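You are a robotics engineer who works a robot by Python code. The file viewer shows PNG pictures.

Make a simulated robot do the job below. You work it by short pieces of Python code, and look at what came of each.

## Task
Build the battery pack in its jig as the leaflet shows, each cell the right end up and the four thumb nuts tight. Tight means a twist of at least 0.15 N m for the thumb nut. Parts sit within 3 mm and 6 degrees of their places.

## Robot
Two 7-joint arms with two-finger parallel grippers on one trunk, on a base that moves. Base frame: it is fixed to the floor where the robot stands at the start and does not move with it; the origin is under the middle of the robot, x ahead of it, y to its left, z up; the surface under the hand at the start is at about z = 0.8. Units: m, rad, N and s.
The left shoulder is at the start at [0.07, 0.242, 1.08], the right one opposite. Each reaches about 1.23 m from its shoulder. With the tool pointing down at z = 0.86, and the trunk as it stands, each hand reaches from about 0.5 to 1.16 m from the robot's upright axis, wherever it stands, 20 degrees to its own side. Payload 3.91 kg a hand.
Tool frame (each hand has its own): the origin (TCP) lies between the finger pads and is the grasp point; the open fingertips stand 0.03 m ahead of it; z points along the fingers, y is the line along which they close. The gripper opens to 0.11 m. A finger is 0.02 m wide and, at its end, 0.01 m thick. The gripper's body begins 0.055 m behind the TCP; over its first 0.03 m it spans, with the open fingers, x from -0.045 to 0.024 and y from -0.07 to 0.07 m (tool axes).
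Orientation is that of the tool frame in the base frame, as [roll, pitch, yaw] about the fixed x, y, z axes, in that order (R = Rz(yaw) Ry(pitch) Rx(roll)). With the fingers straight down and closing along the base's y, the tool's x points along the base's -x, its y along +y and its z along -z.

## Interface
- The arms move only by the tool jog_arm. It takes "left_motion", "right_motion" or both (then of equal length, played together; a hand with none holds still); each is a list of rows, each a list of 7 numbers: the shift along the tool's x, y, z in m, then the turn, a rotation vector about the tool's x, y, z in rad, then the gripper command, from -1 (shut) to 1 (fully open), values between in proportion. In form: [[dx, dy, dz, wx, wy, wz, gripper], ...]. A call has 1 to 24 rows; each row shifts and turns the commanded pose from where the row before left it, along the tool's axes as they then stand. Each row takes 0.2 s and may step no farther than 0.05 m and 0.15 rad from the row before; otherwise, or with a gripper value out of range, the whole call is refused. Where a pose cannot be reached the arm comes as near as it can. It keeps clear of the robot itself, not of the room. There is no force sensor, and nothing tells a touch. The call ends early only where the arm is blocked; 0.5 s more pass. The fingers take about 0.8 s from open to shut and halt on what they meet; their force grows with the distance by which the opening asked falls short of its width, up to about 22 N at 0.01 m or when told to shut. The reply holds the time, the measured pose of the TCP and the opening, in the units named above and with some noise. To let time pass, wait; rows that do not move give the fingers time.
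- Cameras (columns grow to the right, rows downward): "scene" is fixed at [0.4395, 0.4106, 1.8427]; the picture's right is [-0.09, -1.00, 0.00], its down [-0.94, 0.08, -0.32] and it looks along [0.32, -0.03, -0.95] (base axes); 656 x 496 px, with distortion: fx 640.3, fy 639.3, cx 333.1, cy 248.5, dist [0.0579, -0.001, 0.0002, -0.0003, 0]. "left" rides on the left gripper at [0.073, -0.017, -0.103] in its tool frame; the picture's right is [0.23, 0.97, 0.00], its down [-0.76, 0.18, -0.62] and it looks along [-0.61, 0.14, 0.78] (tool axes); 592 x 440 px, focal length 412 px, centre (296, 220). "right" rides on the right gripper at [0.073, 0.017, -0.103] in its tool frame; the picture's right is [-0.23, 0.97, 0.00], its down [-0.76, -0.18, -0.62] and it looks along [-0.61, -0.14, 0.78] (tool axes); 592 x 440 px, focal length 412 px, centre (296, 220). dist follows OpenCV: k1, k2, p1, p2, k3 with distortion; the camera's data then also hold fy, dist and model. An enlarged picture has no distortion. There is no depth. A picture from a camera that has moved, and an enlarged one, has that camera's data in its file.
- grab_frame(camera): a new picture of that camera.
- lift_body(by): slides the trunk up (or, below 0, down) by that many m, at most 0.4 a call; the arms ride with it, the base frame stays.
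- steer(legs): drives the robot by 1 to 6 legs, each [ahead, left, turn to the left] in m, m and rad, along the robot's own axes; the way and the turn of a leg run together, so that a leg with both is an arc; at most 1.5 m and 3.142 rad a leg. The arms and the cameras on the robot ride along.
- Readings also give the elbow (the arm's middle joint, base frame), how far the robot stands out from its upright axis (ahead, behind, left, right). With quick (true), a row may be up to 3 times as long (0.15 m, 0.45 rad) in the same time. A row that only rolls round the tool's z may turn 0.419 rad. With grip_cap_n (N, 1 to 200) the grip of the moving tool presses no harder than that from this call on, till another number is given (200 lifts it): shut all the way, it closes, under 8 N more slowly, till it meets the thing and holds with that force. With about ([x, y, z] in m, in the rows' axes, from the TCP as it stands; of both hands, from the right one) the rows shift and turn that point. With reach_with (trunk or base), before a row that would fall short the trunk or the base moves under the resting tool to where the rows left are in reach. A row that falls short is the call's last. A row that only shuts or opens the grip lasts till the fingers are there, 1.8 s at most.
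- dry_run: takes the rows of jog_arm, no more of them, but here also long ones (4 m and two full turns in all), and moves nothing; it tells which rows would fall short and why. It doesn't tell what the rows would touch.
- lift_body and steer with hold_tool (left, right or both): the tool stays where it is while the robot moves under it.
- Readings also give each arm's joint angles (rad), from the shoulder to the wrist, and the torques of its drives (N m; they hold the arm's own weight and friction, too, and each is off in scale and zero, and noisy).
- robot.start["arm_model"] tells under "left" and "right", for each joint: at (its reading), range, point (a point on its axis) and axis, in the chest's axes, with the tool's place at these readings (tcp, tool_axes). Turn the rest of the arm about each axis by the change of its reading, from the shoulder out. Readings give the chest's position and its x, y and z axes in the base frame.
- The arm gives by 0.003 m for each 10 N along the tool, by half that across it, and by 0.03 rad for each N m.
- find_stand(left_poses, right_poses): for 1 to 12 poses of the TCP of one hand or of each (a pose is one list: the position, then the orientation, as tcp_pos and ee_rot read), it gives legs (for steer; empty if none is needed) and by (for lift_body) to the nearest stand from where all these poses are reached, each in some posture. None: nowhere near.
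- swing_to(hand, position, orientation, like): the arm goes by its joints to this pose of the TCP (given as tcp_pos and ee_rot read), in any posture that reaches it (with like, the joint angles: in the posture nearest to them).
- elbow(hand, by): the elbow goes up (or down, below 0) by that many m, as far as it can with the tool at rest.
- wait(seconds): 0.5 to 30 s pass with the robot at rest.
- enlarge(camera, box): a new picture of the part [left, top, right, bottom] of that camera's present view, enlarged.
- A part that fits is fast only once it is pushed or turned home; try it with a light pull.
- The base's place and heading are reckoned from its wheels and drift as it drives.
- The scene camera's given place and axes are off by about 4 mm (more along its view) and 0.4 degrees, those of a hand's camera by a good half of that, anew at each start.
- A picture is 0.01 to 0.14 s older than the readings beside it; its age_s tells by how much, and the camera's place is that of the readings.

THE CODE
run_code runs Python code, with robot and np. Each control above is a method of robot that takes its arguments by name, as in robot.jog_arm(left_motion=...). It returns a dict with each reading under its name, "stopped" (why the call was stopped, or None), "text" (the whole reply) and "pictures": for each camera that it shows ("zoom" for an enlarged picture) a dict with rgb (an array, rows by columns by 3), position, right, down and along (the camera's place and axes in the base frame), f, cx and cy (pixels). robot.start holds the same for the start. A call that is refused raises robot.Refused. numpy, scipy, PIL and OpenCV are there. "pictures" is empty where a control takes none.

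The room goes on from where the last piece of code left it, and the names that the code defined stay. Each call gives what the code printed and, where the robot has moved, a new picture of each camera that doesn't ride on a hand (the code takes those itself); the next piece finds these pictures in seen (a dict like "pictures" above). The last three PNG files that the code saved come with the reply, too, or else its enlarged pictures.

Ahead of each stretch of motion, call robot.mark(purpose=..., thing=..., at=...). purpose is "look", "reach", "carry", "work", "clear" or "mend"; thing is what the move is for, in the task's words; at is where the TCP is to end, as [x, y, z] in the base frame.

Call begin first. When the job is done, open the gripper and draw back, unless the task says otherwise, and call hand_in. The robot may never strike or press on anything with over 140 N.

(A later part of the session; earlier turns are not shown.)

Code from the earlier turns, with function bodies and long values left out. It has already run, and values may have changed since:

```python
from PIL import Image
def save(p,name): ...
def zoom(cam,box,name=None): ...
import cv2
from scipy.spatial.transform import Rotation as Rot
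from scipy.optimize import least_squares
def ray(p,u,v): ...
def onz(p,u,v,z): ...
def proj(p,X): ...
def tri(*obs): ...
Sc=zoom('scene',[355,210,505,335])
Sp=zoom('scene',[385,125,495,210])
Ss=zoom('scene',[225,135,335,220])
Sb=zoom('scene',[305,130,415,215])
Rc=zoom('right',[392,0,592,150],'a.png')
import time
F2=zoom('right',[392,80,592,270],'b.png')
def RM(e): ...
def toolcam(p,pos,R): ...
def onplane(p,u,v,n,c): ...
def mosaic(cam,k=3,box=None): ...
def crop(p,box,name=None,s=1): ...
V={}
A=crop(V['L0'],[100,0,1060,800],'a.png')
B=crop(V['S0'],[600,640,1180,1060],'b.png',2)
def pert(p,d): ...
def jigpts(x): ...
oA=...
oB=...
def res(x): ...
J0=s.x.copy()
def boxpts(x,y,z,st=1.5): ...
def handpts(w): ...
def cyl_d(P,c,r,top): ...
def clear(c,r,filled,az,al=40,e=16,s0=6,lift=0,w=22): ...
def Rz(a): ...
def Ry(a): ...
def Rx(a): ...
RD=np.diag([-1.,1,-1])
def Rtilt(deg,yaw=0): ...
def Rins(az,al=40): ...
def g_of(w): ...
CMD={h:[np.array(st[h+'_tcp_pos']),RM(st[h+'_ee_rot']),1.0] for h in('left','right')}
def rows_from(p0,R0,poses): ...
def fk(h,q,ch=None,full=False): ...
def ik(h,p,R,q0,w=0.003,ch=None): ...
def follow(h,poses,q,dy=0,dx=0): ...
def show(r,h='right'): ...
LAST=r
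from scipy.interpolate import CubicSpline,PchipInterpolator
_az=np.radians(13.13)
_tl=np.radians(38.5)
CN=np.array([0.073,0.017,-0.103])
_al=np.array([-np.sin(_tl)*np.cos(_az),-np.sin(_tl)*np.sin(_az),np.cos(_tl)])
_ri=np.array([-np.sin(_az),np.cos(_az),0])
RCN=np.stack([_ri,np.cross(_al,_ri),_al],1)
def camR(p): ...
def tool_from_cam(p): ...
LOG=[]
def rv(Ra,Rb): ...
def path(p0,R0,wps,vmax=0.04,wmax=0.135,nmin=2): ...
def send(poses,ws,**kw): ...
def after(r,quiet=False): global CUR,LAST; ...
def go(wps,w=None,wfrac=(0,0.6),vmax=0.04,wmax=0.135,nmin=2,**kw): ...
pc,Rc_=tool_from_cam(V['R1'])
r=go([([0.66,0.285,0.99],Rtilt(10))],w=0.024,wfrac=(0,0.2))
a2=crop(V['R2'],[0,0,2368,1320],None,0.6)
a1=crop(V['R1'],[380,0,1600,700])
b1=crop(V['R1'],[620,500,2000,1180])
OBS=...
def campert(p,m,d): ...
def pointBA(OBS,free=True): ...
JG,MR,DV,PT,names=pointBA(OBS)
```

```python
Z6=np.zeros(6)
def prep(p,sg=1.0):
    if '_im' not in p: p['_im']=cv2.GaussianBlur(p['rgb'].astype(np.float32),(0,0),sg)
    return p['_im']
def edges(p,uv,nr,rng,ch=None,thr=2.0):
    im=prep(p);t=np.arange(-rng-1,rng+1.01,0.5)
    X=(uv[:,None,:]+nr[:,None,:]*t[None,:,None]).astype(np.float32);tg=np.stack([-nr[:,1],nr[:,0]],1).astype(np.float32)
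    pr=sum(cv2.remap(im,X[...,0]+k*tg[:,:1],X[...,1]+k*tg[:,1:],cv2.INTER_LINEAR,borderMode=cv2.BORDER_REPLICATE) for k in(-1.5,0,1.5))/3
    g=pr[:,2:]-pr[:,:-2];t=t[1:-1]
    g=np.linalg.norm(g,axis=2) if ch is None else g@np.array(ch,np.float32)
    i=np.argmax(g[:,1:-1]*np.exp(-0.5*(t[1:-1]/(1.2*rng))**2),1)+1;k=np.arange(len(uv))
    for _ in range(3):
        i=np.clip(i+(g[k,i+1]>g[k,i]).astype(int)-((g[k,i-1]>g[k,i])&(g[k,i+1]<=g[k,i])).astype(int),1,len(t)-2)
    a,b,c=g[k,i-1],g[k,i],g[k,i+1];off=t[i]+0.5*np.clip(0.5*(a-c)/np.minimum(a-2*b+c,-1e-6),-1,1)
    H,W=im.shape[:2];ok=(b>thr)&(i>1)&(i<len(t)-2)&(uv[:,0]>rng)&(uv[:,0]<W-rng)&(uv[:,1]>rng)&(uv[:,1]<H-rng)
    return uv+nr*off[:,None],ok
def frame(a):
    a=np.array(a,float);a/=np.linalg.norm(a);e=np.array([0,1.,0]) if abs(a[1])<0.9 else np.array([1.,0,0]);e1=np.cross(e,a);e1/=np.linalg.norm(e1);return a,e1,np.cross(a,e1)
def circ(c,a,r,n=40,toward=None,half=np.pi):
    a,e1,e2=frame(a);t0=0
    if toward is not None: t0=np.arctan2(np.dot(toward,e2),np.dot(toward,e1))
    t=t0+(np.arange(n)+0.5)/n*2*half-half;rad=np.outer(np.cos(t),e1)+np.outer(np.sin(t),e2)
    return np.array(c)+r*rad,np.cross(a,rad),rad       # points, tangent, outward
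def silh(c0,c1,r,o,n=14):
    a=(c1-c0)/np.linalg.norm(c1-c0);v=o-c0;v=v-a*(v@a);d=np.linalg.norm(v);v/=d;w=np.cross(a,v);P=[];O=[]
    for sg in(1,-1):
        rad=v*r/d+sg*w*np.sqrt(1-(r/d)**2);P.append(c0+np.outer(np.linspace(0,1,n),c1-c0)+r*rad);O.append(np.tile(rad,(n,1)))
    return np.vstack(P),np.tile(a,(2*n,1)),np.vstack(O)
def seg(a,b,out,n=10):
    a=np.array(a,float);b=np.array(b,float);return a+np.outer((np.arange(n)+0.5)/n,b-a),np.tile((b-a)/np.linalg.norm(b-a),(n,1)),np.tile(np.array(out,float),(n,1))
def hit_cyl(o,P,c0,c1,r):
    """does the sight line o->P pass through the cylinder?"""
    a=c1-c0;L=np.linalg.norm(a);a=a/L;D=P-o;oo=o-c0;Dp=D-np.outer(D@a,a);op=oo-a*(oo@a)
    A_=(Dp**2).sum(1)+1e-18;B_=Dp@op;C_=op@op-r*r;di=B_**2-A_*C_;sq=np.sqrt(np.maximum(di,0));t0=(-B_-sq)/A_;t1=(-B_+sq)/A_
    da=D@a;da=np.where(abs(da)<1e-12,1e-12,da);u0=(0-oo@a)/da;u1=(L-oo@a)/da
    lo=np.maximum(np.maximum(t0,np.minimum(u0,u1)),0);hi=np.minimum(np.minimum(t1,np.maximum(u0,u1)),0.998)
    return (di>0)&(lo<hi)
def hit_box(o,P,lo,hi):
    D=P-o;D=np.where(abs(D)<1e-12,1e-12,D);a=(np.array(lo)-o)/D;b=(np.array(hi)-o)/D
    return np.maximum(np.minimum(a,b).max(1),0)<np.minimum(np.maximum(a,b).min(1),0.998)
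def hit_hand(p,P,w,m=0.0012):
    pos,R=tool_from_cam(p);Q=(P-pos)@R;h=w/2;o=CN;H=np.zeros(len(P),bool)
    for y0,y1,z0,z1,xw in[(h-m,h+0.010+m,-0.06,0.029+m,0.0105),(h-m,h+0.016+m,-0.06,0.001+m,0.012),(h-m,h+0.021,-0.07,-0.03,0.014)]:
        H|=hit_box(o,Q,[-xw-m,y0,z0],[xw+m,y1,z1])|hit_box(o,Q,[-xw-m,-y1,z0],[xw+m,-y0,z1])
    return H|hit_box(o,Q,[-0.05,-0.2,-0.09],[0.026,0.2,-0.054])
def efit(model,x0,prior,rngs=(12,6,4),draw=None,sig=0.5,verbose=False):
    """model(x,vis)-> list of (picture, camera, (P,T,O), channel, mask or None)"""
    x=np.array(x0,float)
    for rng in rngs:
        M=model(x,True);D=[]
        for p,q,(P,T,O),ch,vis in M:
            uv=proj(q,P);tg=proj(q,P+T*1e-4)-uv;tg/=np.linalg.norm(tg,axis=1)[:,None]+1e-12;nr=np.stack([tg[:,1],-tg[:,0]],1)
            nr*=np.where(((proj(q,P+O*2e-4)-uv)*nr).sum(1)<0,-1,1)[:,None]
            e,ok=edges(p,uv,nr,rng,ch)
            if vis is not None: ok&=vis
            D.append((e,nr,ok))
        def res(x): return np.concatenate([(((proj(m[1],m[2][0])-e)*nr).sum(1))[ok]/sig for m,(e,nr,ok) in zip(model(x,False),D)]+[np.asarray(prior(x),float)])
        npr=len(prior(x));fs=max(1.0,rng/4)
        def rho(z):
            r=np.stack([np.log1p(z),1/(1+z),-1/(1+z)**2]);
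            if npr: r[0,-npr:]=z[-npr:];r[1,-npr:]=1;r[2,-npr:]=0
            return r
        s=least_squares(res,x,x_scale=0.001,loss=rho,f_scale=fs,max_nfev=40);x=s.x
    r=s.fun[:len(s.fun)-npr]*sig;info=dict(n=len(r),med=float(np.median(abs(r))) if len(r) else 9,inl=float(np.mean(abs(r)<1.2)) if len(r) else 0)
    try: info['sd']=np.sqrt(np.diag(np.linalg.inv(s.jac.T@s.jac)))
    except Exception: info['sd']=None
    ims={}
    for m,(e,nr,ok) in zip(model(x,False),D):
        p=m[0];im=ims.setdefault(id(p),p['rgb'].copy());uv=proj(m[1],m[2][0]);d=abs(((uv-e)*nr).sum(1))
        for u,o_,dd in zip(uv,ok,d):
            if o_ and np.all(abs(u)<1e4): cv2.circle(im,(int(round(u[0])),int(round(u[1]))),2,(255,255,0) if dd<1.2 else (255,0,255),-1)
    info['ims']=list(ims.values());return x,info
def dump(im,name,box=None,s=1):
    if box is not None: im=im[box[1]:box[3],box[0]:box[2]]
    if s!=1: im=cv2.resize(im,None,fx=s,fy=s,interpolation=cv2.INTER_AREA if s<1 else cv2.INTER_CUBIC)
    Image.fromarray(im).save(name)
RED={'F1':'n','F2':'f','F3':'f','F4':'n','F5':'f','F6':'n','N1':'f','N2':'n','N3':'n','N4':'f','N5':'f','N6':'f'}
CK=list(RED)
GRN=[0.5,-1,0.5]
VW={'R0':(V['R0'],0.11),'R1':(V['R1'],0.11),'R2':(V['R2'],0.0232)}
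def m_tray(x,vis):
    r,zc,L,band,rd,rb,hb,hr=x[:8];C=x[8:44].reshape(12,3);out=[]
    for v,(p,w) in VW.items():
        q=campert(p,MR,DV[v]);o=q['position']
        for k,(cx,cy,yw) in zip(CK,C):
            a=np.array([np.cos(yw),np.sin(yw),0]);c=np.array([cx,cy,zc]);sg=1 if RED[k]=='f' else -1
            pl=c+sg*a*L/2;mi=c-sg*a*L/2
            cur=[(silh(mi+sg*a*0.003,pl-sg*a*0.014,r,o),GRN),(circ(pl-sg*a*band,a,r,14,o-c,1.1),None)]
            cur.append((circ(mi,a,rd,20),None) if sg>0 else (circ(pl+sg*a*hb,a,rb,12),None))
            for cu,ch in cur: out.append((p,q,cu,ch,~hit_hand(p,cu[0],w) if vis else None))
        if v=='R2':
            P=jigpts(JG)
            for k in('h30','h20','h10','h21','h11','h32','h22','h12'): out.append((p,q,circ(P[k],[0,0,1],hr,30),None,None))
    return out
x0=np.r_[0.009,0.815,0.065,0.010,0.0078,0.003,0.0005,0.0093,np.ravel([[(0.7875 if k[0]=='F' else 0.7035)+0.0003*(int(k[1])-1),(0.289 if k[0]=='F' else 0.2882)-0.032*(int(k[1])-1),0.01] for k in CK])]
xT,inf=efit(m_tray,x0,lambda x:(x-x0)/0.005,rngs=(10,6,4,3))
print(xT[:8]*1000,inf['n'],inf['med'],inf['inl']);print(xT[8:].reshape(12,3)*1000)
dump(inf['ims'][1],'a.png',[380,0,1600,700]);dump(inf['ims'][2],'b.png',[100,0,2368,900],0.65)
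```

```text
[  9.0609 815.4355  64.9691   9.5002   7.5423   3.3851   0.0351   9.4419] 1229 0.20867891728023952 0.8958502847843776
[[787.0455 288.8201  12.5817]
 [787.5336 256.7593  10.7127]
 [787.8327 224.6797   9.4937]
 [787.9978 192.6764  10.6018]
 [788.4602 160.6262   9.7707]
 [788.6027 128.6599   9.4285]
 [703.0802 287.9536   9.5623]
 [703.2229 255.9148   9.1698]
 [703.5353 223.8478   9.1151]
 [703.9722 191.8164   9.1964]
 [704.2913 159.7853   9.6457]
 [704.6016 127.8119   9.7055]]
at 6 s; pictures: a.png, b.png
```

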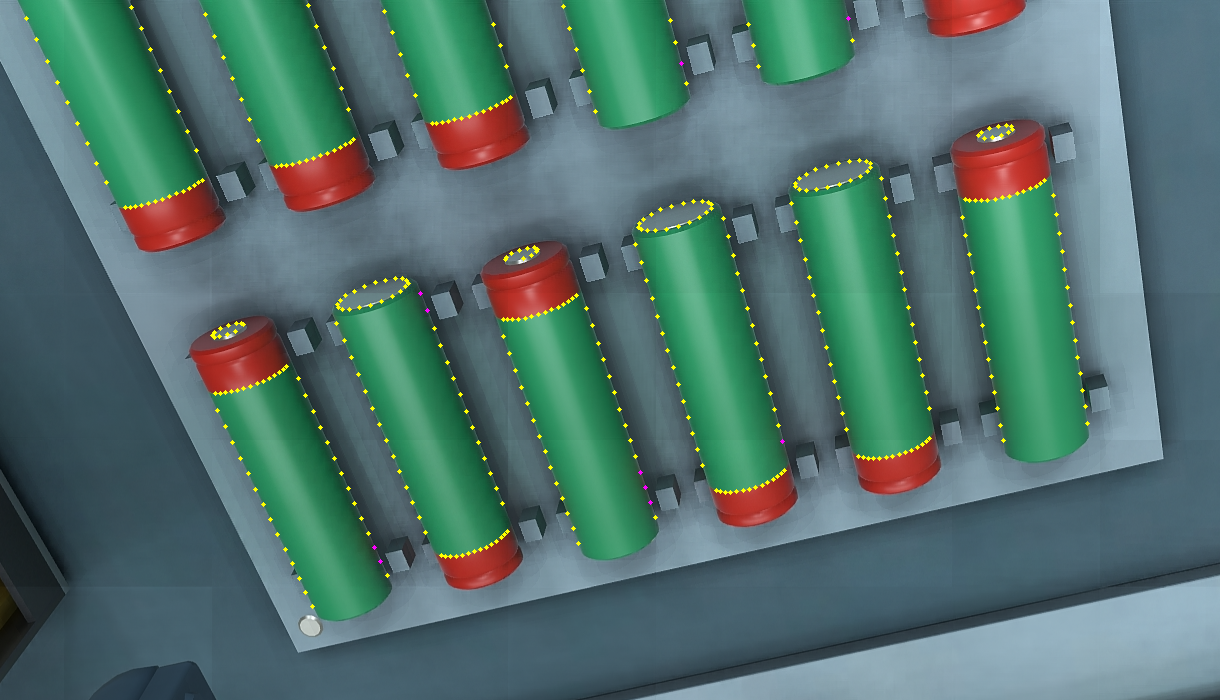

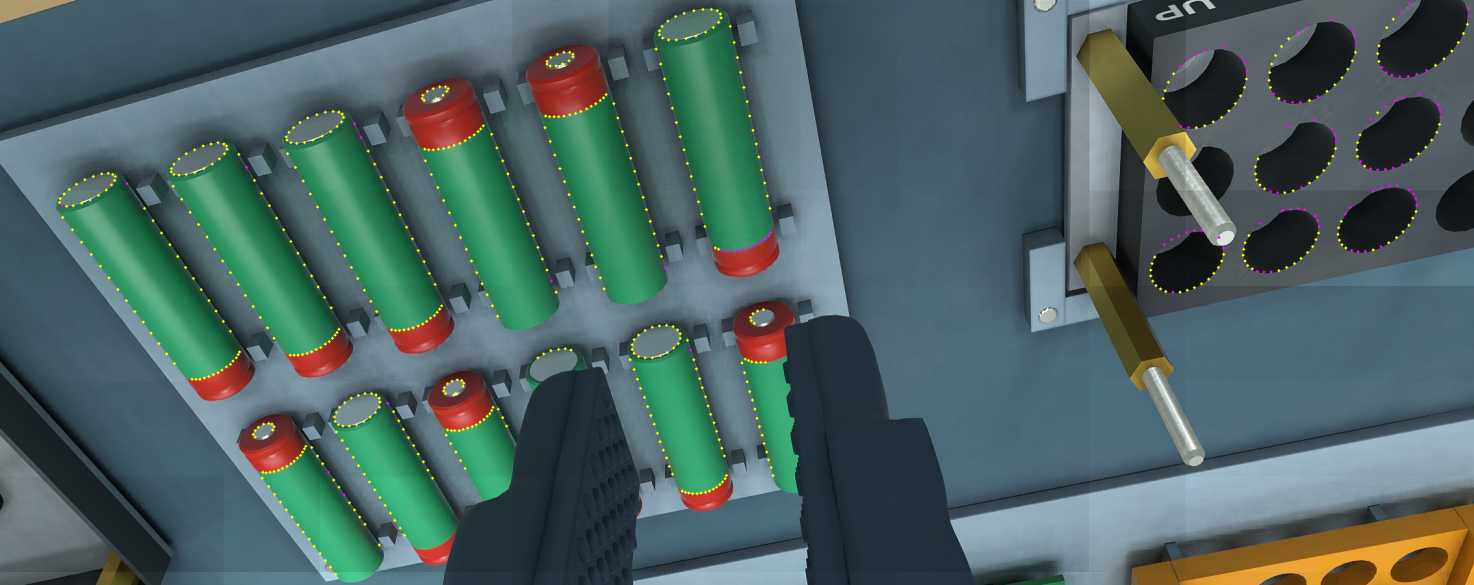

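```python
def jig_holes(j): # j: cx,cy,z,yaw
    R=Rz(j[3]);return {(c,r):R@np.array([(r-1)*0.024,(1.5-c)*0.024,0])+j[:3] for c in range(4) for r in range(3)}
def jig_posts(j):
    R=Rz(j[3]);return {n:R@np.array([a*0.030,b*0.055,0])+j[:3] for n,(a,b) in dict(FL=(1,1),FR=(1,-1),NL=(-1,1),NR=(-1,-1)).items()}
UP=np.array([0,0,1.])
def hit_posts(o,P,j):
    H=np.zeros(len(P),bool)
    for c in jig_posts(j).values(): H|=hit_cyl(o,P,c-0.02*UP,c+0.035*UP,0.0065)|hit_cyl(o,P,c,c+0.068*UP,0.0033)
    return H
for v,p,q in[('R2',V['R2'],campert(V['R2'],MR,DV['R2'])),('L0',V['L0'],campert(V['L0'],Z6,DV['L0']))]:
    def m(x,vis):
        out=[]
        for k,c in jig_holes(x[:4]).items():
            if v=='L0' and k in[(2,1),(2,2),(3,1),(3,2)]: continue
            cu=circ(c,UP,x[4],40);out.append((p,q,cu,None,~hit_posts(q['position'],cu[0],x[:4]) if vis else None))
        return out
    x0=np.r_[JG[:4],0.0094];x,inf=efit(m,x0,lambda x:(x-x0)/0.01,rngs=(14,8,4,3));print(v,x*1000,inf['n'],inf['med'],inf['inl'])
    if v=='R2': JR2=x.copy();dump(inf['ims'][0],'a.png',[1650,0,2368,520],1.5)
Zs=zoom('right',[255,0,355,70],'b.png')
Zs1=crop(V['R1'],[1300,80,1520,260],'c.png',4)
```

```text
R2 [733.0457 439.1647 829.3248   9.8855   9.3365] 328 0.09491242319907778 0.9878048780487805
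L0 [734.06   440.4462 829.2846  11.4656   9.3479] 310 0.12182157853151808 0.9935483870967742
at 6 s; pictures: a.png, b.png, c.png
```

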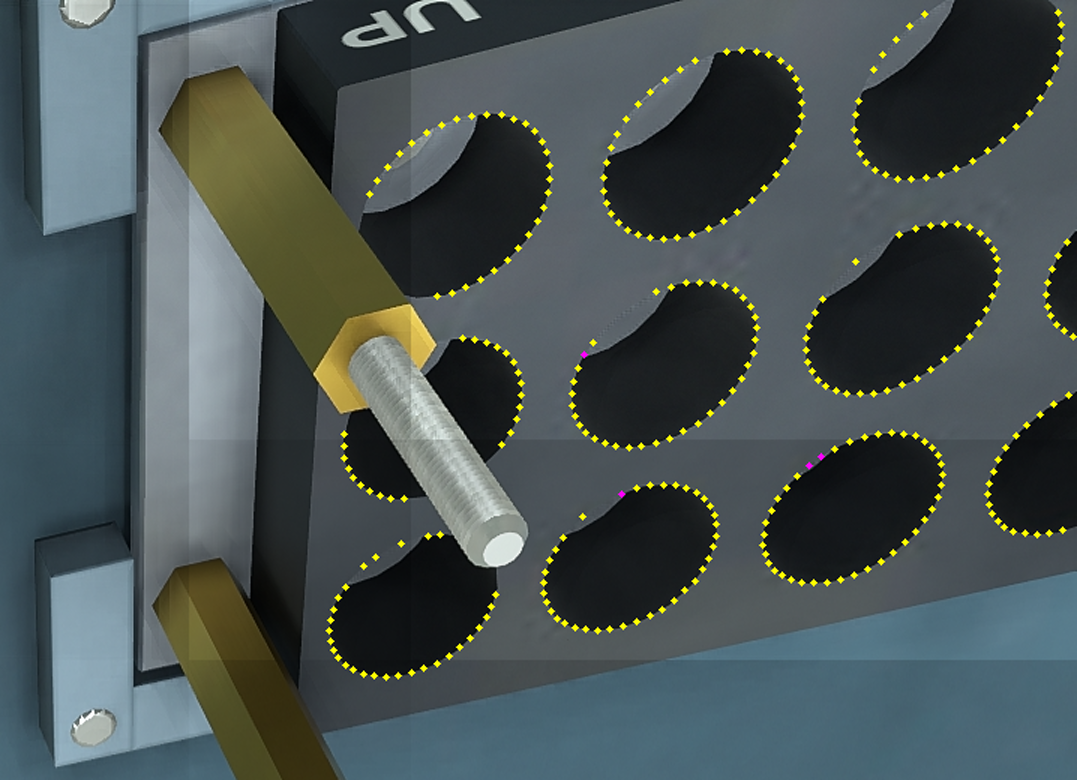

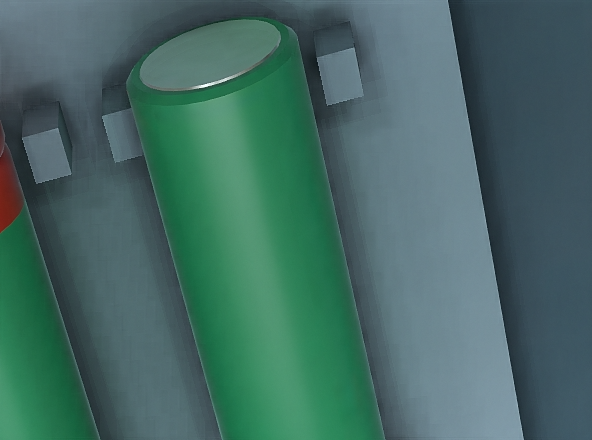

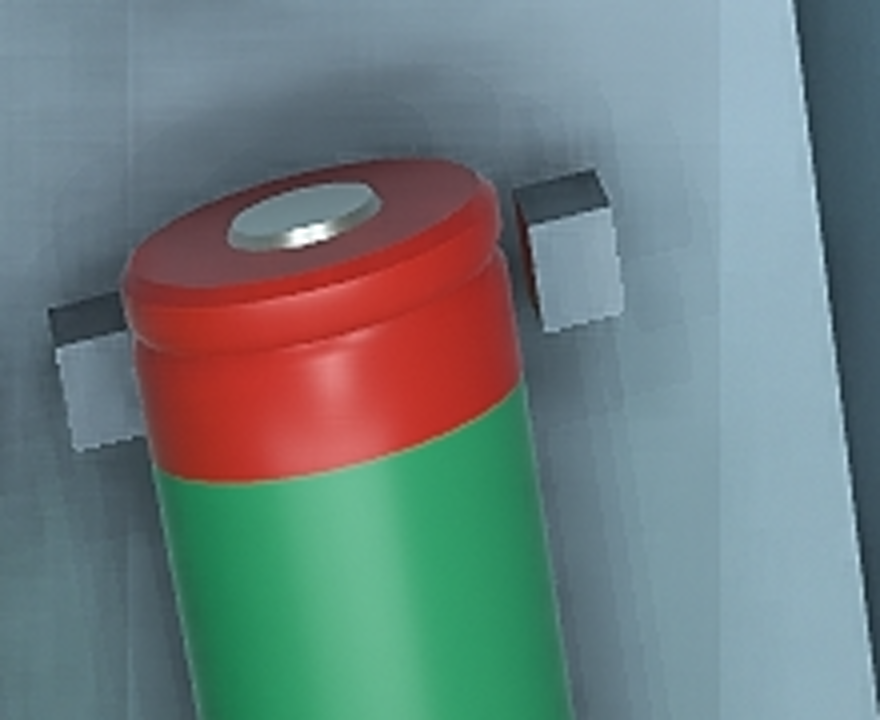

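```python
CELL={k:c for k,c in zip(CK,xT[8:].reshape(12,3))};ZC=xT[1];RC=0.0091
for q,k,pts in[(campert(Zs,MR,DV['R2']),'N1',[((314,30),(317,56),(328,105)),((349,22),(355,48),(364,96))]),(campert(Zs1,MR,DV['R1']),'F1',[((514,188),(528,224),(545,334)),((596,170),(610,206),(624,314))])]:
    for b,t,f in pts:
        B_=onz(q,*b,ZC-RC);T_=onplane(q,*t,[1,0,0],B_[0]);F_=onz(q,*f,T_[2]);c=CELL[k]
        print(k,'from end',(B_[0]-c[0]+0.0325)*1000,(F_[0]-c[0]+0.0325)*1000,'lat',(B_[1]-c[1])*1000,'height',(T_[2]-B_[2])*1000)
# finger tips in the tool frame with the fitted mount
Zf=zoom('right',[215,110,375,230],'a.png')
```

```text
N1 from end 3.6576961341722445 8.765495260093653 lat 10.45612702595433 height 6.818690990685217
N1 from end 3.7771050246149516 8.723770340060582 lat 14.217863151819666 height 6.996965131407462
F1 from end 3.8748868827728487 9.080595781193274 lat 10.352322552295679 height 6.561372027785728
F1 from end 3.9760756326693567 9.0489856307773 lat 14.379580697914784 height 6.545171813315709
at 6 s; pictures: a.png
```

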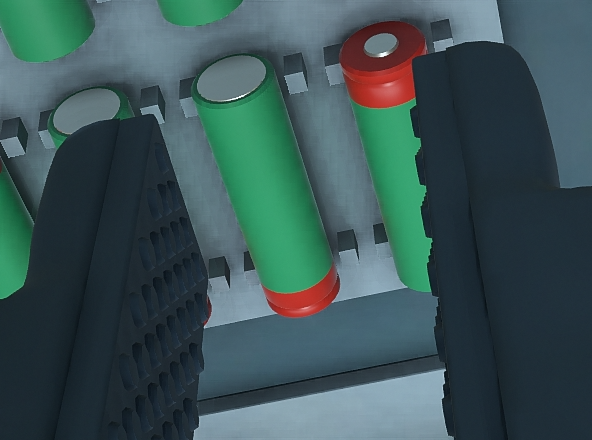

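```python
import itertools,functools
HP=handpts(21.5)
def clear(c,r,filled,az,al=40,e=13.5,s0=4.5,lift=0):
    R=Rins(az,al);s=np.array([np.sin(np.radians(az)),-np.cos(np.radians(az)),0])
    tcp=np.array([(r-1)*24,(1.5-c)*24,45.3-e+lift])-s0*s-10*R[:,0]-30*R[:,2];out=[]
    for P in HP:
        P=P@R.T+tcp;P=P[P[:,2]<85];d=[99]
        if len(P):
            for a in(1,-1):
                for b in(1,-1): d+=[cyl_d(P,(30*a,55*b),2.5,67),cyl_d(P,(30*a,55*b),5.8,34.3)]
            for cc,rr in filled: d.append(cyl_d(P,((rr-1)*24,(1.5-cc)*24),9.1,45.3))
        out.append(min(d))
    return out
AZ=range(-60,61,3)
for lift in(0,10,14):
    print('lift',lift)
    for c in range(4):
        prev=[(c-1,r) for r in range(3)] if c else []
        for order in[(0,1,2),(1,0,2),(0,2,1)]:
            f=list(prev);o=[]
            for r in order:
                T=[(az,*clear(c,r,f,az,lift=lift)) for az in AZ];b=max(T,key=lambda t:(min(t[1],t[2]-1,4.5),-abs(t[0]-45)));o.append('r%d az%d %.1f/%.0f'%(r,*b));f.append((c,r))
            print(' col',c,' | '.join(o))
```

```text
lift 0
 col 0 r0 az33 9.9/5 | r1 az57 3.0/6 | r2 az39 0.7/6
 col 0 r1 az57 3.0/6 | r0 az-39 0.7/6 | r2 az39 0.7/6
 col 0 r0 az33 9.9/5 | r2 az-33 4.4/5 | r1 az0 -5.8/-1
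 col 1 r0 az9 7.7/6 | r1 az45 3.4/10 | r2 az45 3.4/20
 col 1 r1 az21 4.7/7 | r0 az-45 3.4/20 | r2 az45 3.4/20
 col 1 r0 az9 7.7/6 | r2 az39 5.1/18 | r1 az0 -5.8/10
 col 2 r0 az-3 4.5/26 | r1 az42 1.8/20 | r2 az54 0.5/37
 col 2 r1 az39 3.9/20 | r0 az-54 0.5/37 | r2 az54 0.5/37
 col 2 r0 az-3 4.5/26 | r2 az12 5.2/26 | r1 az0 -5.8/26
 col 3 r0 az-18 4.8/46 | r1 az48 2.3/32 | r2 az33 -0.5/46
 col 3 r1 az48 2.3/32 | r0 az-33 -0.5/46 | r2 az33 -0.5/46
 col 3 r0 az-18 4.8/46 | r2 az18 4.8/46 | r1 az0 -5.8/47
lift 10
 col 0 r0 az45 10.6/9 | r1 az51 4.5/9 | r2 az42 2.5/15
 col 0 r1 az45 6.8/6 | r0 az-42 2.5/15 | r2 az42 2.5/15
 col 0 r0 az45 10.6/9 | r2 az36 4.8/12 | r1 az0 -5.8/5
 col 1 r0 az21 4.7/9 | r1 az45 3.4/17 | r2 az45 3.4/29
 col 1 r1 az21 4.7/14 | r0 az-45 3.4/29 | r2 az45 3.4/29
 col 1 r0 az21 4.7/9 | r2 az39 5.1/26 | r1 az0 -5.8/18
 col 2 r0 az-3 4.5/36 | r1 az45 3.4/29 | r2 az54 0.5/49
 col 2 r1 az42 4.0/29 | r0 az-54 0.5/49 | r2 az54 0.5/49
 col 2 r0 az-3 4.5/36 | r2 az12 5.2/36 | r1 az0 -5.8/37
 col 3 r0 az-15 4.9/58 | r1 az48 2.3/44 | r2 az36 0.2/59
 col 3 r1 az48 2.3/44 | r0 az-36 0.2/59 | r2 az36 0.2/59
 col 3 r0 az-15 4.9/58 | r2 az21 4.6/58 | r1 az0 -5.8/59
lift 14
 col 0 r0 az45 10.8/12 | r1 az51 4.6/13 | r2 az42 2.5/18
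 col 0 r1 az45 6.9/10 | r0 az-42 2.5/18 | r2 az42 2.5/18
 col 0 r0 az45 10.8/12 | r2 az36 4.8/15 | r1 az0 -5.0/9
 col 1 r0 az21 4.8/12 | r1 az45 3.4/20 | r2 az45 3.4/33
 col 1 r1 az21 4.8/17 | r0 az-45 3.4/33 | r2 az45 3.4/33
 col 1 r0 az21 4.8/12 | r2 az39 5.1/30 | r1 az0 -5.0/21
 col 2 r0 az-3 4.8/41 | r1 az45 3.4/33 | r2 az54 0.7/53
 col 2 r1 az21 4.8/34 | r0 az-54 0.7/53 | r2 az54 0.7/53
 col 2 r0 az-3 4.8/41 | r2 az12 5.5/41 | r1 az0 -5.0/41
 col 3 r0 az-9 4.5/63 | r1 az48 2.3/48 | r2 az39 1.0/64
 col 3 r1 az48 2.3/48 | r0 az-39 1.0/64 | r2 az39 1.0/64
 col 3 r0 az-9 4.5/63 | r2 az24 5.1/63 | r1 az0 -5.0/64
at 6 s; pictures: none, as the robot has not moved
```

```python
Zg=zoom('right',[215,180,445,400],'a.png')
f1=crop(V['R0'],[440,620,740,900],'b.png',3);f2=crop(V['R0'],[1780,340,2080,620],'c.png',3)
```

```text
at 6 s; pictures: a.png, b.png, c.png
```

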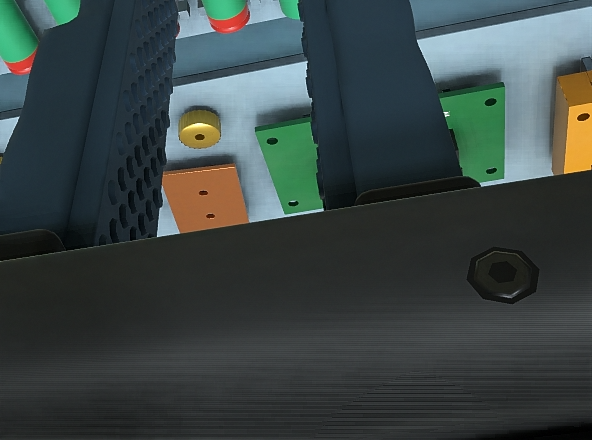

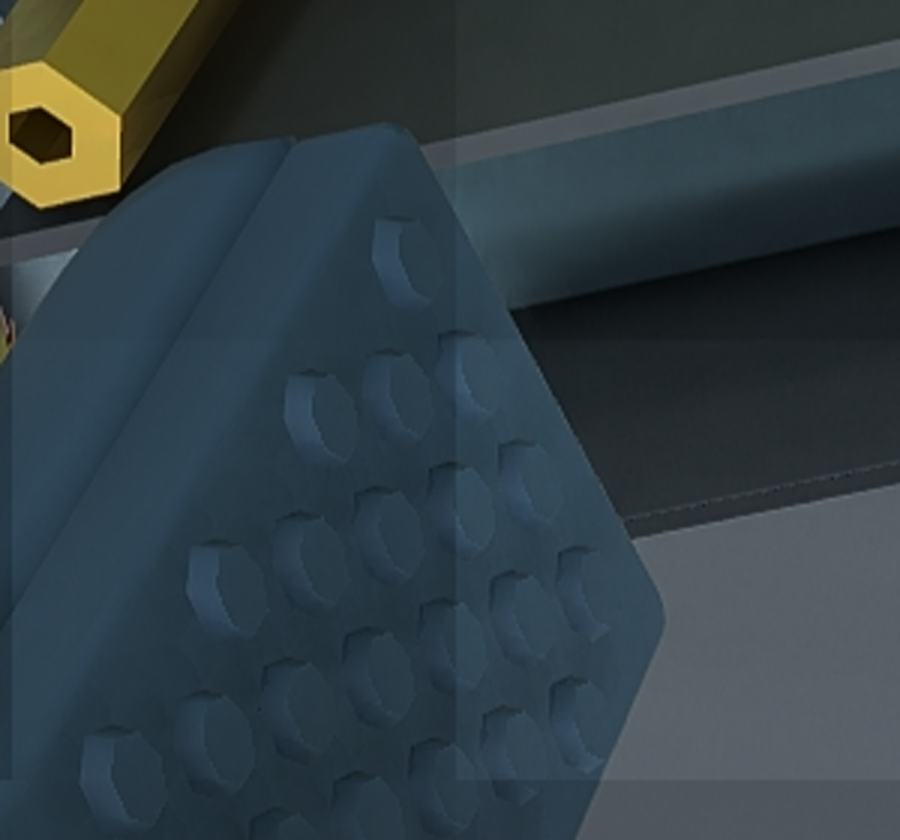

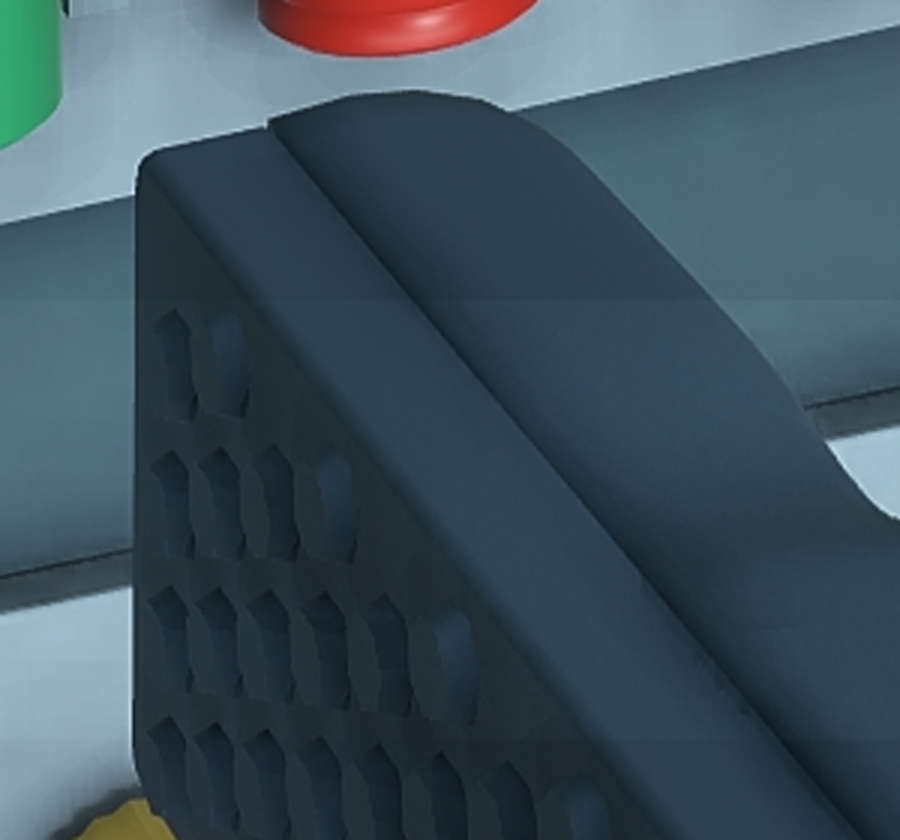

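```python
def tcam(p,m):
    q=dict(p);R=RCN@Rot.from_rotvec(m[3:]).as_matrix();q['position']=CN+RCN@m[:3];q['right'],q['down'],q['along']=R.T;return q
FO=[(f1,0.1101,-1,'p',(406,120)),(f1,0.1101,-1,'m',(668,606)),(f1,0.1101,-1,'s',(297,141)),(f2,0.1101,1,'p',(138,156)),(f2,0.1101,1,'m',(133,775)),(f2,0.1101,1,'s',(268,124)),
(Zf,0.0232,-1,'p',(154,113)),(Zf,0.0232,-1,'m',(209,276)),(Zf,0.0232,-1,'s',(120,120)),(Zf,0.0232,1,'p',(412,56)),(Zf,0.0232,1,'s',(447,52))]
def fres(m,g):
    xw,y0,zt,ys,dw=g;r=[]
    for p,w,sg,k,uv in FO:
        if w<0.1: w=w+dw
        X=[xw*(-1 if k=='m' else 1),sg*(w/2+(ys if k=='s' else y0)),zt];r+=list((proj(tcam(p,m),X)-uv)/p['f']*0.155/0.00012)
    return np.r_[r,dw/0.0005]
s=least_squares(lambda x:np.r_[fres(x[:6],x[6:]),x[:3]/0.0015,x[3:6]/0.003,(x[6]-0.0097)/0.0005,(x[8]-0.029)/0.001],np.r_[MR,0.0095,0.0008,0.029,0.004,0],x_scale=0.001)
print(s.x*1000);print(np.round(s.fun,1));print(np.sqrt(np.diag(np.linalg.inv(s.jac.T@s.jac)))*1000)
MF=s.x[:6].copy();GF=s.x[6:].copy()
for m in(Z6,MR,MF):
    print([np.round(onplane(tcam(p,m),*uv,[0,0,1],0.029)*1000,1) for p,w,sg,k,uv in FO if k!='s'])
```

```text
[ 0.1522 -0.6547  0.1513 -1.0088 -4.098  -0.9935  9.7221  1.0109 28.7662  4.4748 -0.0454]
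[-1.1 -0.7 -0.1  1.6  0.4 -0.4 -0.3  0.1 -0.3 -1.4 -0.2  1.1  0.8 -0.4 -0.5  0.3  0.5 -0.1 -0.2  1.5  1.  -1.7 -0.1  0.1 -0.4  0.1 -0.3 -1.4 -0.3  0.  -0.2]
[0.3409 0.6401 0.9055 2.7646 2.0589 0.9256 0.0689 0.2921 0.8613 0.3115 0.4446]
[array([  8.9, -55.8,  29. ]), array([-10.3, -55.8,  29. ]), array([ 9. , 56.8, 29. ]), array([-10.8,  56.8,  29. ]), array([  9. , -12.4,  29. ]), array([-10.5, -12.2,  29. ]), array([ 9.2, 13. , 29. ])]
[array([  9.5, -55.4,  29. ]), array([ -9.5, -55.4,  29. ]), array([ 9.6, 56.4, 29. ]), array([-10. ,  56.4,  29. ]), array([  9.6, -12.3,  29. ]), array([ -9.7, -12.1,  29. ]), array([ 9.8, 13. , 29. ])]
[array([  9.5, -56.1,  29. ]), array([ -9.6, -56.1,  29. ]), array([ 9.6, 56.2, 29. ]), array([-10.1,  56.2,  29. ]), array([  9.6, -12.7,  29. ]), array([ -9.8, -12.6,  29. ]), array([ 9.8, 12.6, 29. ])]
at 6 s; pictures: none, as the robot has not moved
```

```python
MR=MF.copy()
# redo the map with this mount
def remap():
    vs=['R0','R1','R2']
    def m(x,vis):
        global DV
        for i,v in enumerate(vs): DV[v]=x[44+6*i:50+6*i]
        out=[o for o in m_tray(x[:44],vis) if len(o[2][0])!=30]
        q=campert(V['R2'],MR,DV['R2'])
        for k,c in jig_holes(x[62:66]).items():
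            cu=circ(c,UP,0.00934,24);out.append((V['R2'],q,cu,None,~hit_posts(q['position'],cu[0],x[62:66]) if vis else None))
        return out
    x0=np.r_[xT,DV['R0'],DV['R1'],DV['R2'],JR2[:4]];xr=x0.copy();xr[50:62]=0
    sg=np.r_[[0.005]*44,[0.003]*3,[0.002]*3,([0.0004]*3+[0.001]*3)*2,[0.01]*4]
    return efit(m,x0,lambda x:np.r_[(x-xr)/sg,(x[2]-0.065)/0.00003],rngs=(10,5,3))
x,inf=remap();print(x[:8]*1000,inf['n'],inf['med'],inf['inl']);print(x[44:62].reshape(3,6)*1000,x[62:]*1000)
xT=x[:44].copy();CELL={k:c.copy() for k,c in zip(CK,xT[8:].reshape(12,3))};ZC=xT[1];JIG=x[62:66].copy();print(CELL['N2'],CELL['F1'])
RC=0.00908;BAND=0.0095;RDISC=0.00754;RBUT=0.0033
ONTRAY=set(CK)
def grasp_pose(k,e=0.0135,s0=0.0045,rev=False):
    cx,cy,yw=CELL[k];yw=0.0097+(np.pi if rev else 0);a=np.array([np.cos(yw),np.sin(yw),0]);R=Rtilt(50,np.degrees(yw))
    fc=np.array([cx,cy,ZC])-(0.0325-e)*a-s0*UP
    return fc-0.010*R[:,0]-0.030*R[:,2],R,a
def tool_of(p,d):
    q=campert(p,MR,d);t=tcam(p,MR);R=camR(q)@camR(t).T;return q['position']-R@t['position'],R
def cell_axis(k):
    cx,cy,yw=CELL[k];a=np.array([np.cos(yw),np.sin(yw),0]);return np.array([cx,cy,ZC]),a
def loc_tray(p,w,name=None):
    def m(d,vis):
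        q=campert(p,MR,d);o=q['position'];out=[]
        for k in ks:
            c,a=cell_axis(k);sg=1 if RED[k]=='f' else -1;pl=c+sg*a*0.0325;mi=c-sg*a*0.0325
            cur=[(silh(mi+sg*a*0.003,pl-sg*a*0.012,RC,o,10),GRN),(circ(pl-sg*a*BAND,a,RC,10,o-c,0.9),None)]
            cur.append((circ(mi,a,RDISC,24),None) if (o-c)@a*sg<0 else (circ(pl,a,RBUT,10),None))
            for cu,ch in cur:
                v=None
                if vis:
                    v=~hit_hand(p,cu[0],w)
                    for k2 in ONTRAY-{k}:
                        c2,a2_=cell_axis(k2);v&=~hit_cyl(o,cu[0],c2-a2_*0.033,c2+a2_*0.033,RC+0.0008)
                out.append((p,q,cu,ch,v))
        return out
    ks=sorted(ONTRAY);sc=p['f']/1646
    d,inf=efit(m,Z6,lambda d:d/np.r_[[0.001]*3,[0.002]*3],rngs=(24*sc,12*sc,6*sc,4))
    print('loc tray d',np.round(d*1000,2),'n',inf['n'],'med %.2f inl %.2f'%(inf['med'],inf['inl']))
    if name: dump(inf['ims'][0],name,None,min(1,1200/p['rgb'].shape[1]))
    return tool_of(p,d)
k='N2';pg,Rg,a=grasp_pose(k);print(pg)
robot.mark(purpose='reach',thing='cell 1 (plus up)',at=[float(v) for v in pg])
# take over the measured offset of the commanded pose
pa,Ra=tool_of(V['R2'],DV['R2']);CMD['right'][0]=pa;CMD['right'][1]=Ra
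r=go([(pg-0.012*a+0.024*UP,Rg)],w=0.0228)
V['G1']=mosaic('right',4,[60,0,592,300]);pa,Ra=loc_tray(V['G1'],r['right_grip_width'],'a.png')
print('actual-cmd',(pa-CMD['right'][0])*1000,rv(Ra,CMD['right'][1])*1000)
```

```text
[  9.0773 815.3574  65.       9.4126   7.5514   3.3982   0.1364   9.4419] 1392 0.1182465707674824 0.9748563218390804
[[-1.7004 -1.5529  0.9254 -1.268   1.3819 -1.882 ]
 [-0.194   0.6419  0.3271 -0.4192  0.7096 -0.5485]
 [ 0.2183 -0.5467 -0.3416  0.4313  0.894   1.2179]] [732.9366 438.4951 829.3386   9.7754]
[0.7033 0.2552 0.0091] [0.7873 0.2881 0.0112]
[0.6677 0.2548 0.8378]
t 8.1 cmd [0.6557 0.2547 0.8618] | cam-cmd [-0.89 -0.82  2.03] [ 1.2 -4.2  6.1] | tcp-cmd [-1.6  0.1  2.6] [ 0.4 -1.3  7.3] w 23.2
   q [1.342, 0.51, -1.754, 2.201, -2.78, 1.602, -1.391] tau [35.56, 0.8, 17.83, 8.61, -0.51, -0.15, -0.15] elb [0.5402, -0.2448, 1.0622] chest z 1.1766
loc tray d [ 1.22  0.13 -0.69 -0.45  4.9  -0.27] n 309 med 0.29 inl 0.91
actual-cmd [ 0.2843 -0.7315  0.7243] [0.7269 0.6882 5.8325]
at 8 s; pictures: scene, a.png
```

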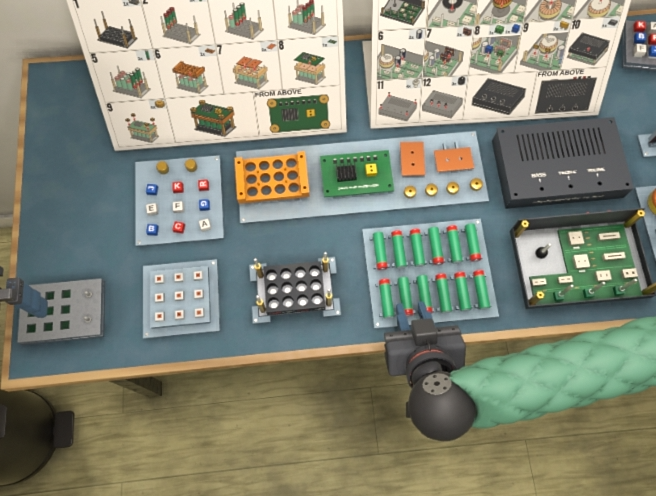

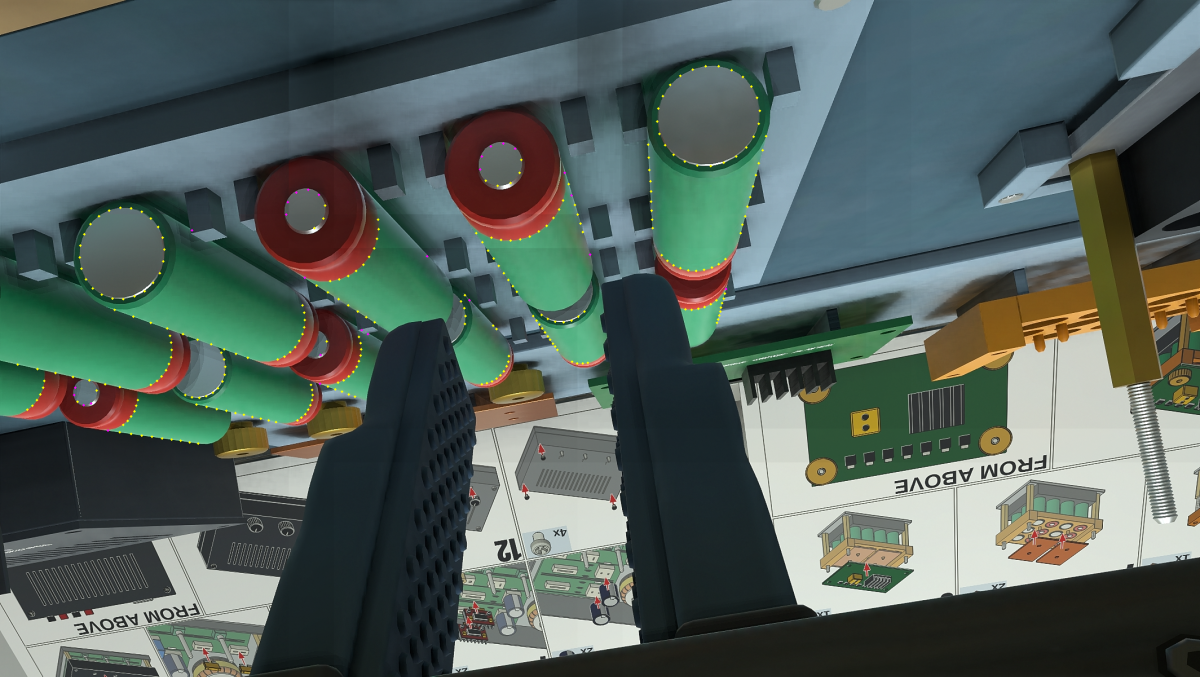

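```python
def setcmd(pa,Ra): CMD['right'][0]=np.array(pa).copy();CMD['right'][1]=np.array(Ra).copy()
setcmd(pa,Ra)
r=go([(pg+0.0005*UP,Rg)],nmin=3)
V['G2']=mosaic('right',4,[60,0,592,300]);pa,Ra=loc_tray(V['G2'],r['right_grip_width'],'a.png')
print('actual-goal',(pa-pg)*1000,rv(Ra,Rg)*1000)
```

```text
t 9.0 cmd [0.6677 0.2548 0.8383] | cam-cmd [-2.87 -0.16  0.81] [-1.9 -1.3 -4.1] | tcp-cmd [-2.4  1.6  1.2] [-1.  -0.3 -3.3] w 23.2
   q [1.321, 0.503, -1.773, 2.159, -2.808, 1.574, -1.384] tau [37.79, -3.76, 17.6, 7.71, -0.39, -0.42, -0.1] elb [0.541, -0.2408, 1.0501] chest z 1.1766
loc tray d [2.43 0.01 1.72 1.07 3.18 0.25] n 183 med 0.36 inl 0.87
actual-goal [-0.4706 -0.1083  2.6099] [-0.8748  1.8549 -3.8522]
at 9 s; pictures: scene, a.png
```

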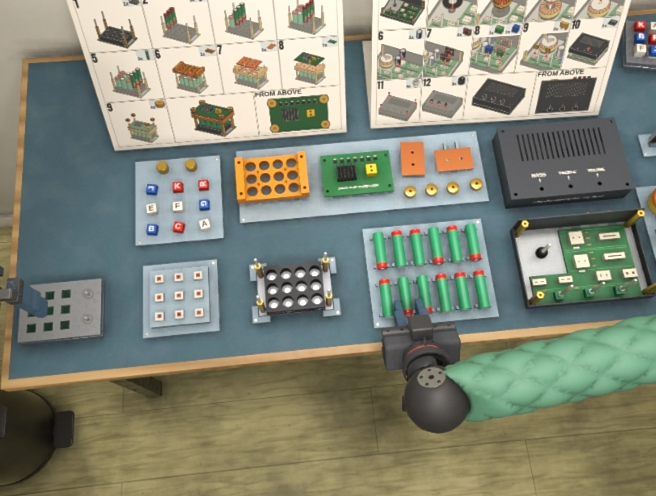

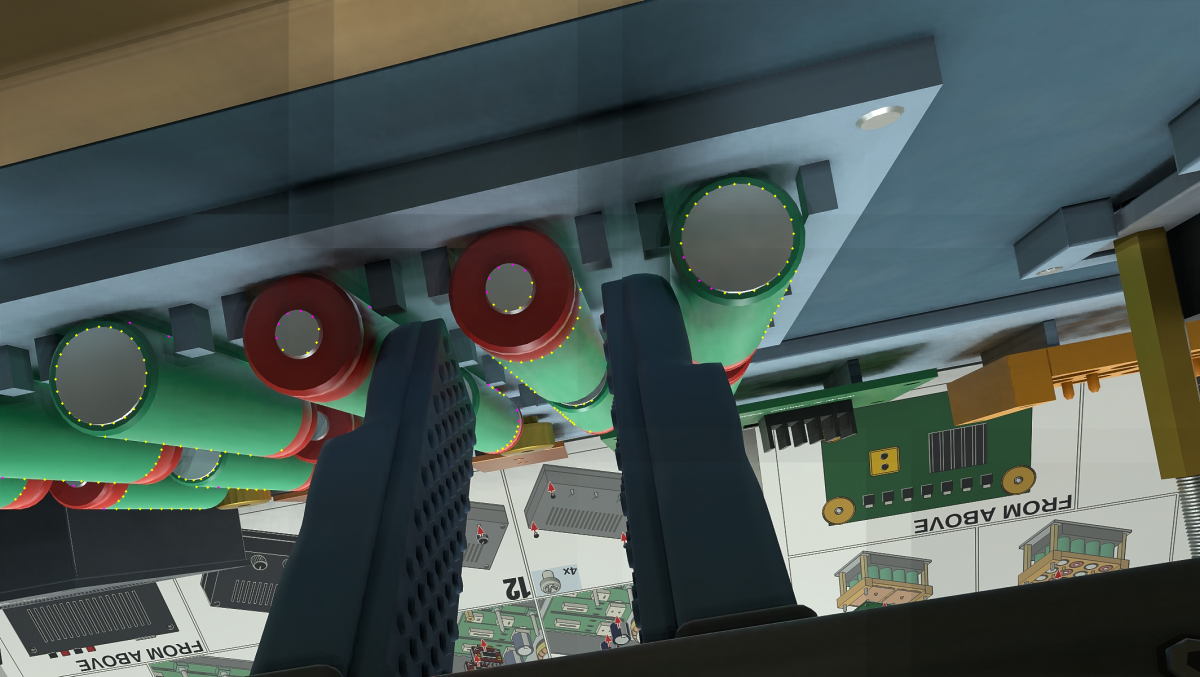

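```python
V['G3']=mosaic('right',4,[60,0,592,300]);print(V['G3']['position']-V['G2']['position'],V['G2']['pos_sd']);pa,Ra=loc_tray(V['G3'],0.0232)
print('actual-goal',(pa-pg)*1000,rv(Ra,Rg)*1000)
print(robot.grab_frame(camera='right')['pictures']['right']['age_s'])
```

```text
[0. 0. 0.] [0. 0. 0.]
loc tray d [2.43 0.01 1.71 1.07 3.17 0.22] n 184 med 0.35 inl 0.87
actual-goal [-0.4717 -0.1052  2.6088] [-0.8819  1.846  -3.8851]
0.106
at 9 s; pictures: 197_zoom.png, 198_zoom.png, 199_zoom.png
```

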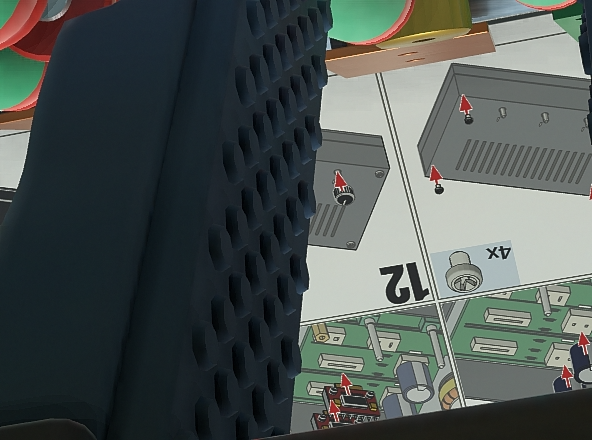

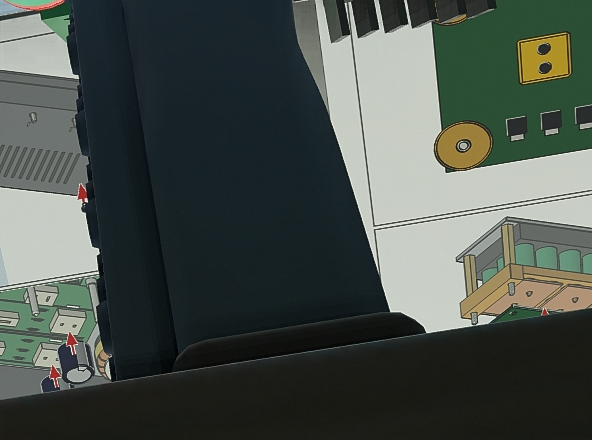

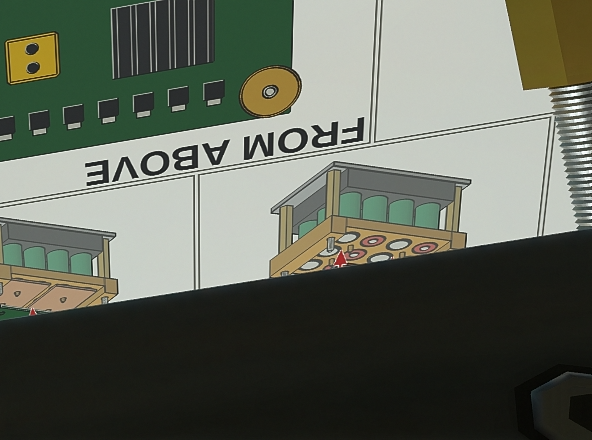

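```python
setcmd(pa,Ra)
p1=pg+np.array([0.0,0,0.0002])
r=send([(p1,Rg),(p1,Rg),(p1,Rg)],[0.0228,0.0228,0.0])
V['G4']=mosaic('right',4,[60,0,592,300]);ONTRAY.discard('N2');pa,Ra=loc_tray(V['G4'],r['right_grip_width'],'a.png')
print('actual-goal',(pa-pg)*1000,rv(Ra,Rg)*1000)
```

```text
t 10.0 cmd [0.6677 0.2548 0.838 ] | cam-cmd [-1.28  0.92 -0.27] [ -1.6 -10.3  -3.5] | tcp-cmd [-1.8  2.2 -0.7] [-1.6 -9.4 -2.1] w 16.8
   q [1.319, 0.501, -1.778, 2.155, -2.82, 1.574, -1.381] tau [36.56, -0.84, 15.51, 6.32, -0.49, -0.33, -0.11] elb [0.5409, -0.238, 1.0466] chest z 1.1766
loc tray d [ 1.29 -0.48 -0.15 -0.81  4.89  0.44] n 169 med 0.34 inl 0.88
actual-goal [-0.0257  0.4924 -0.8246] [-2.3973 -5.3728 -3.0847]
at 10 s; pictures: scene, a.png
```

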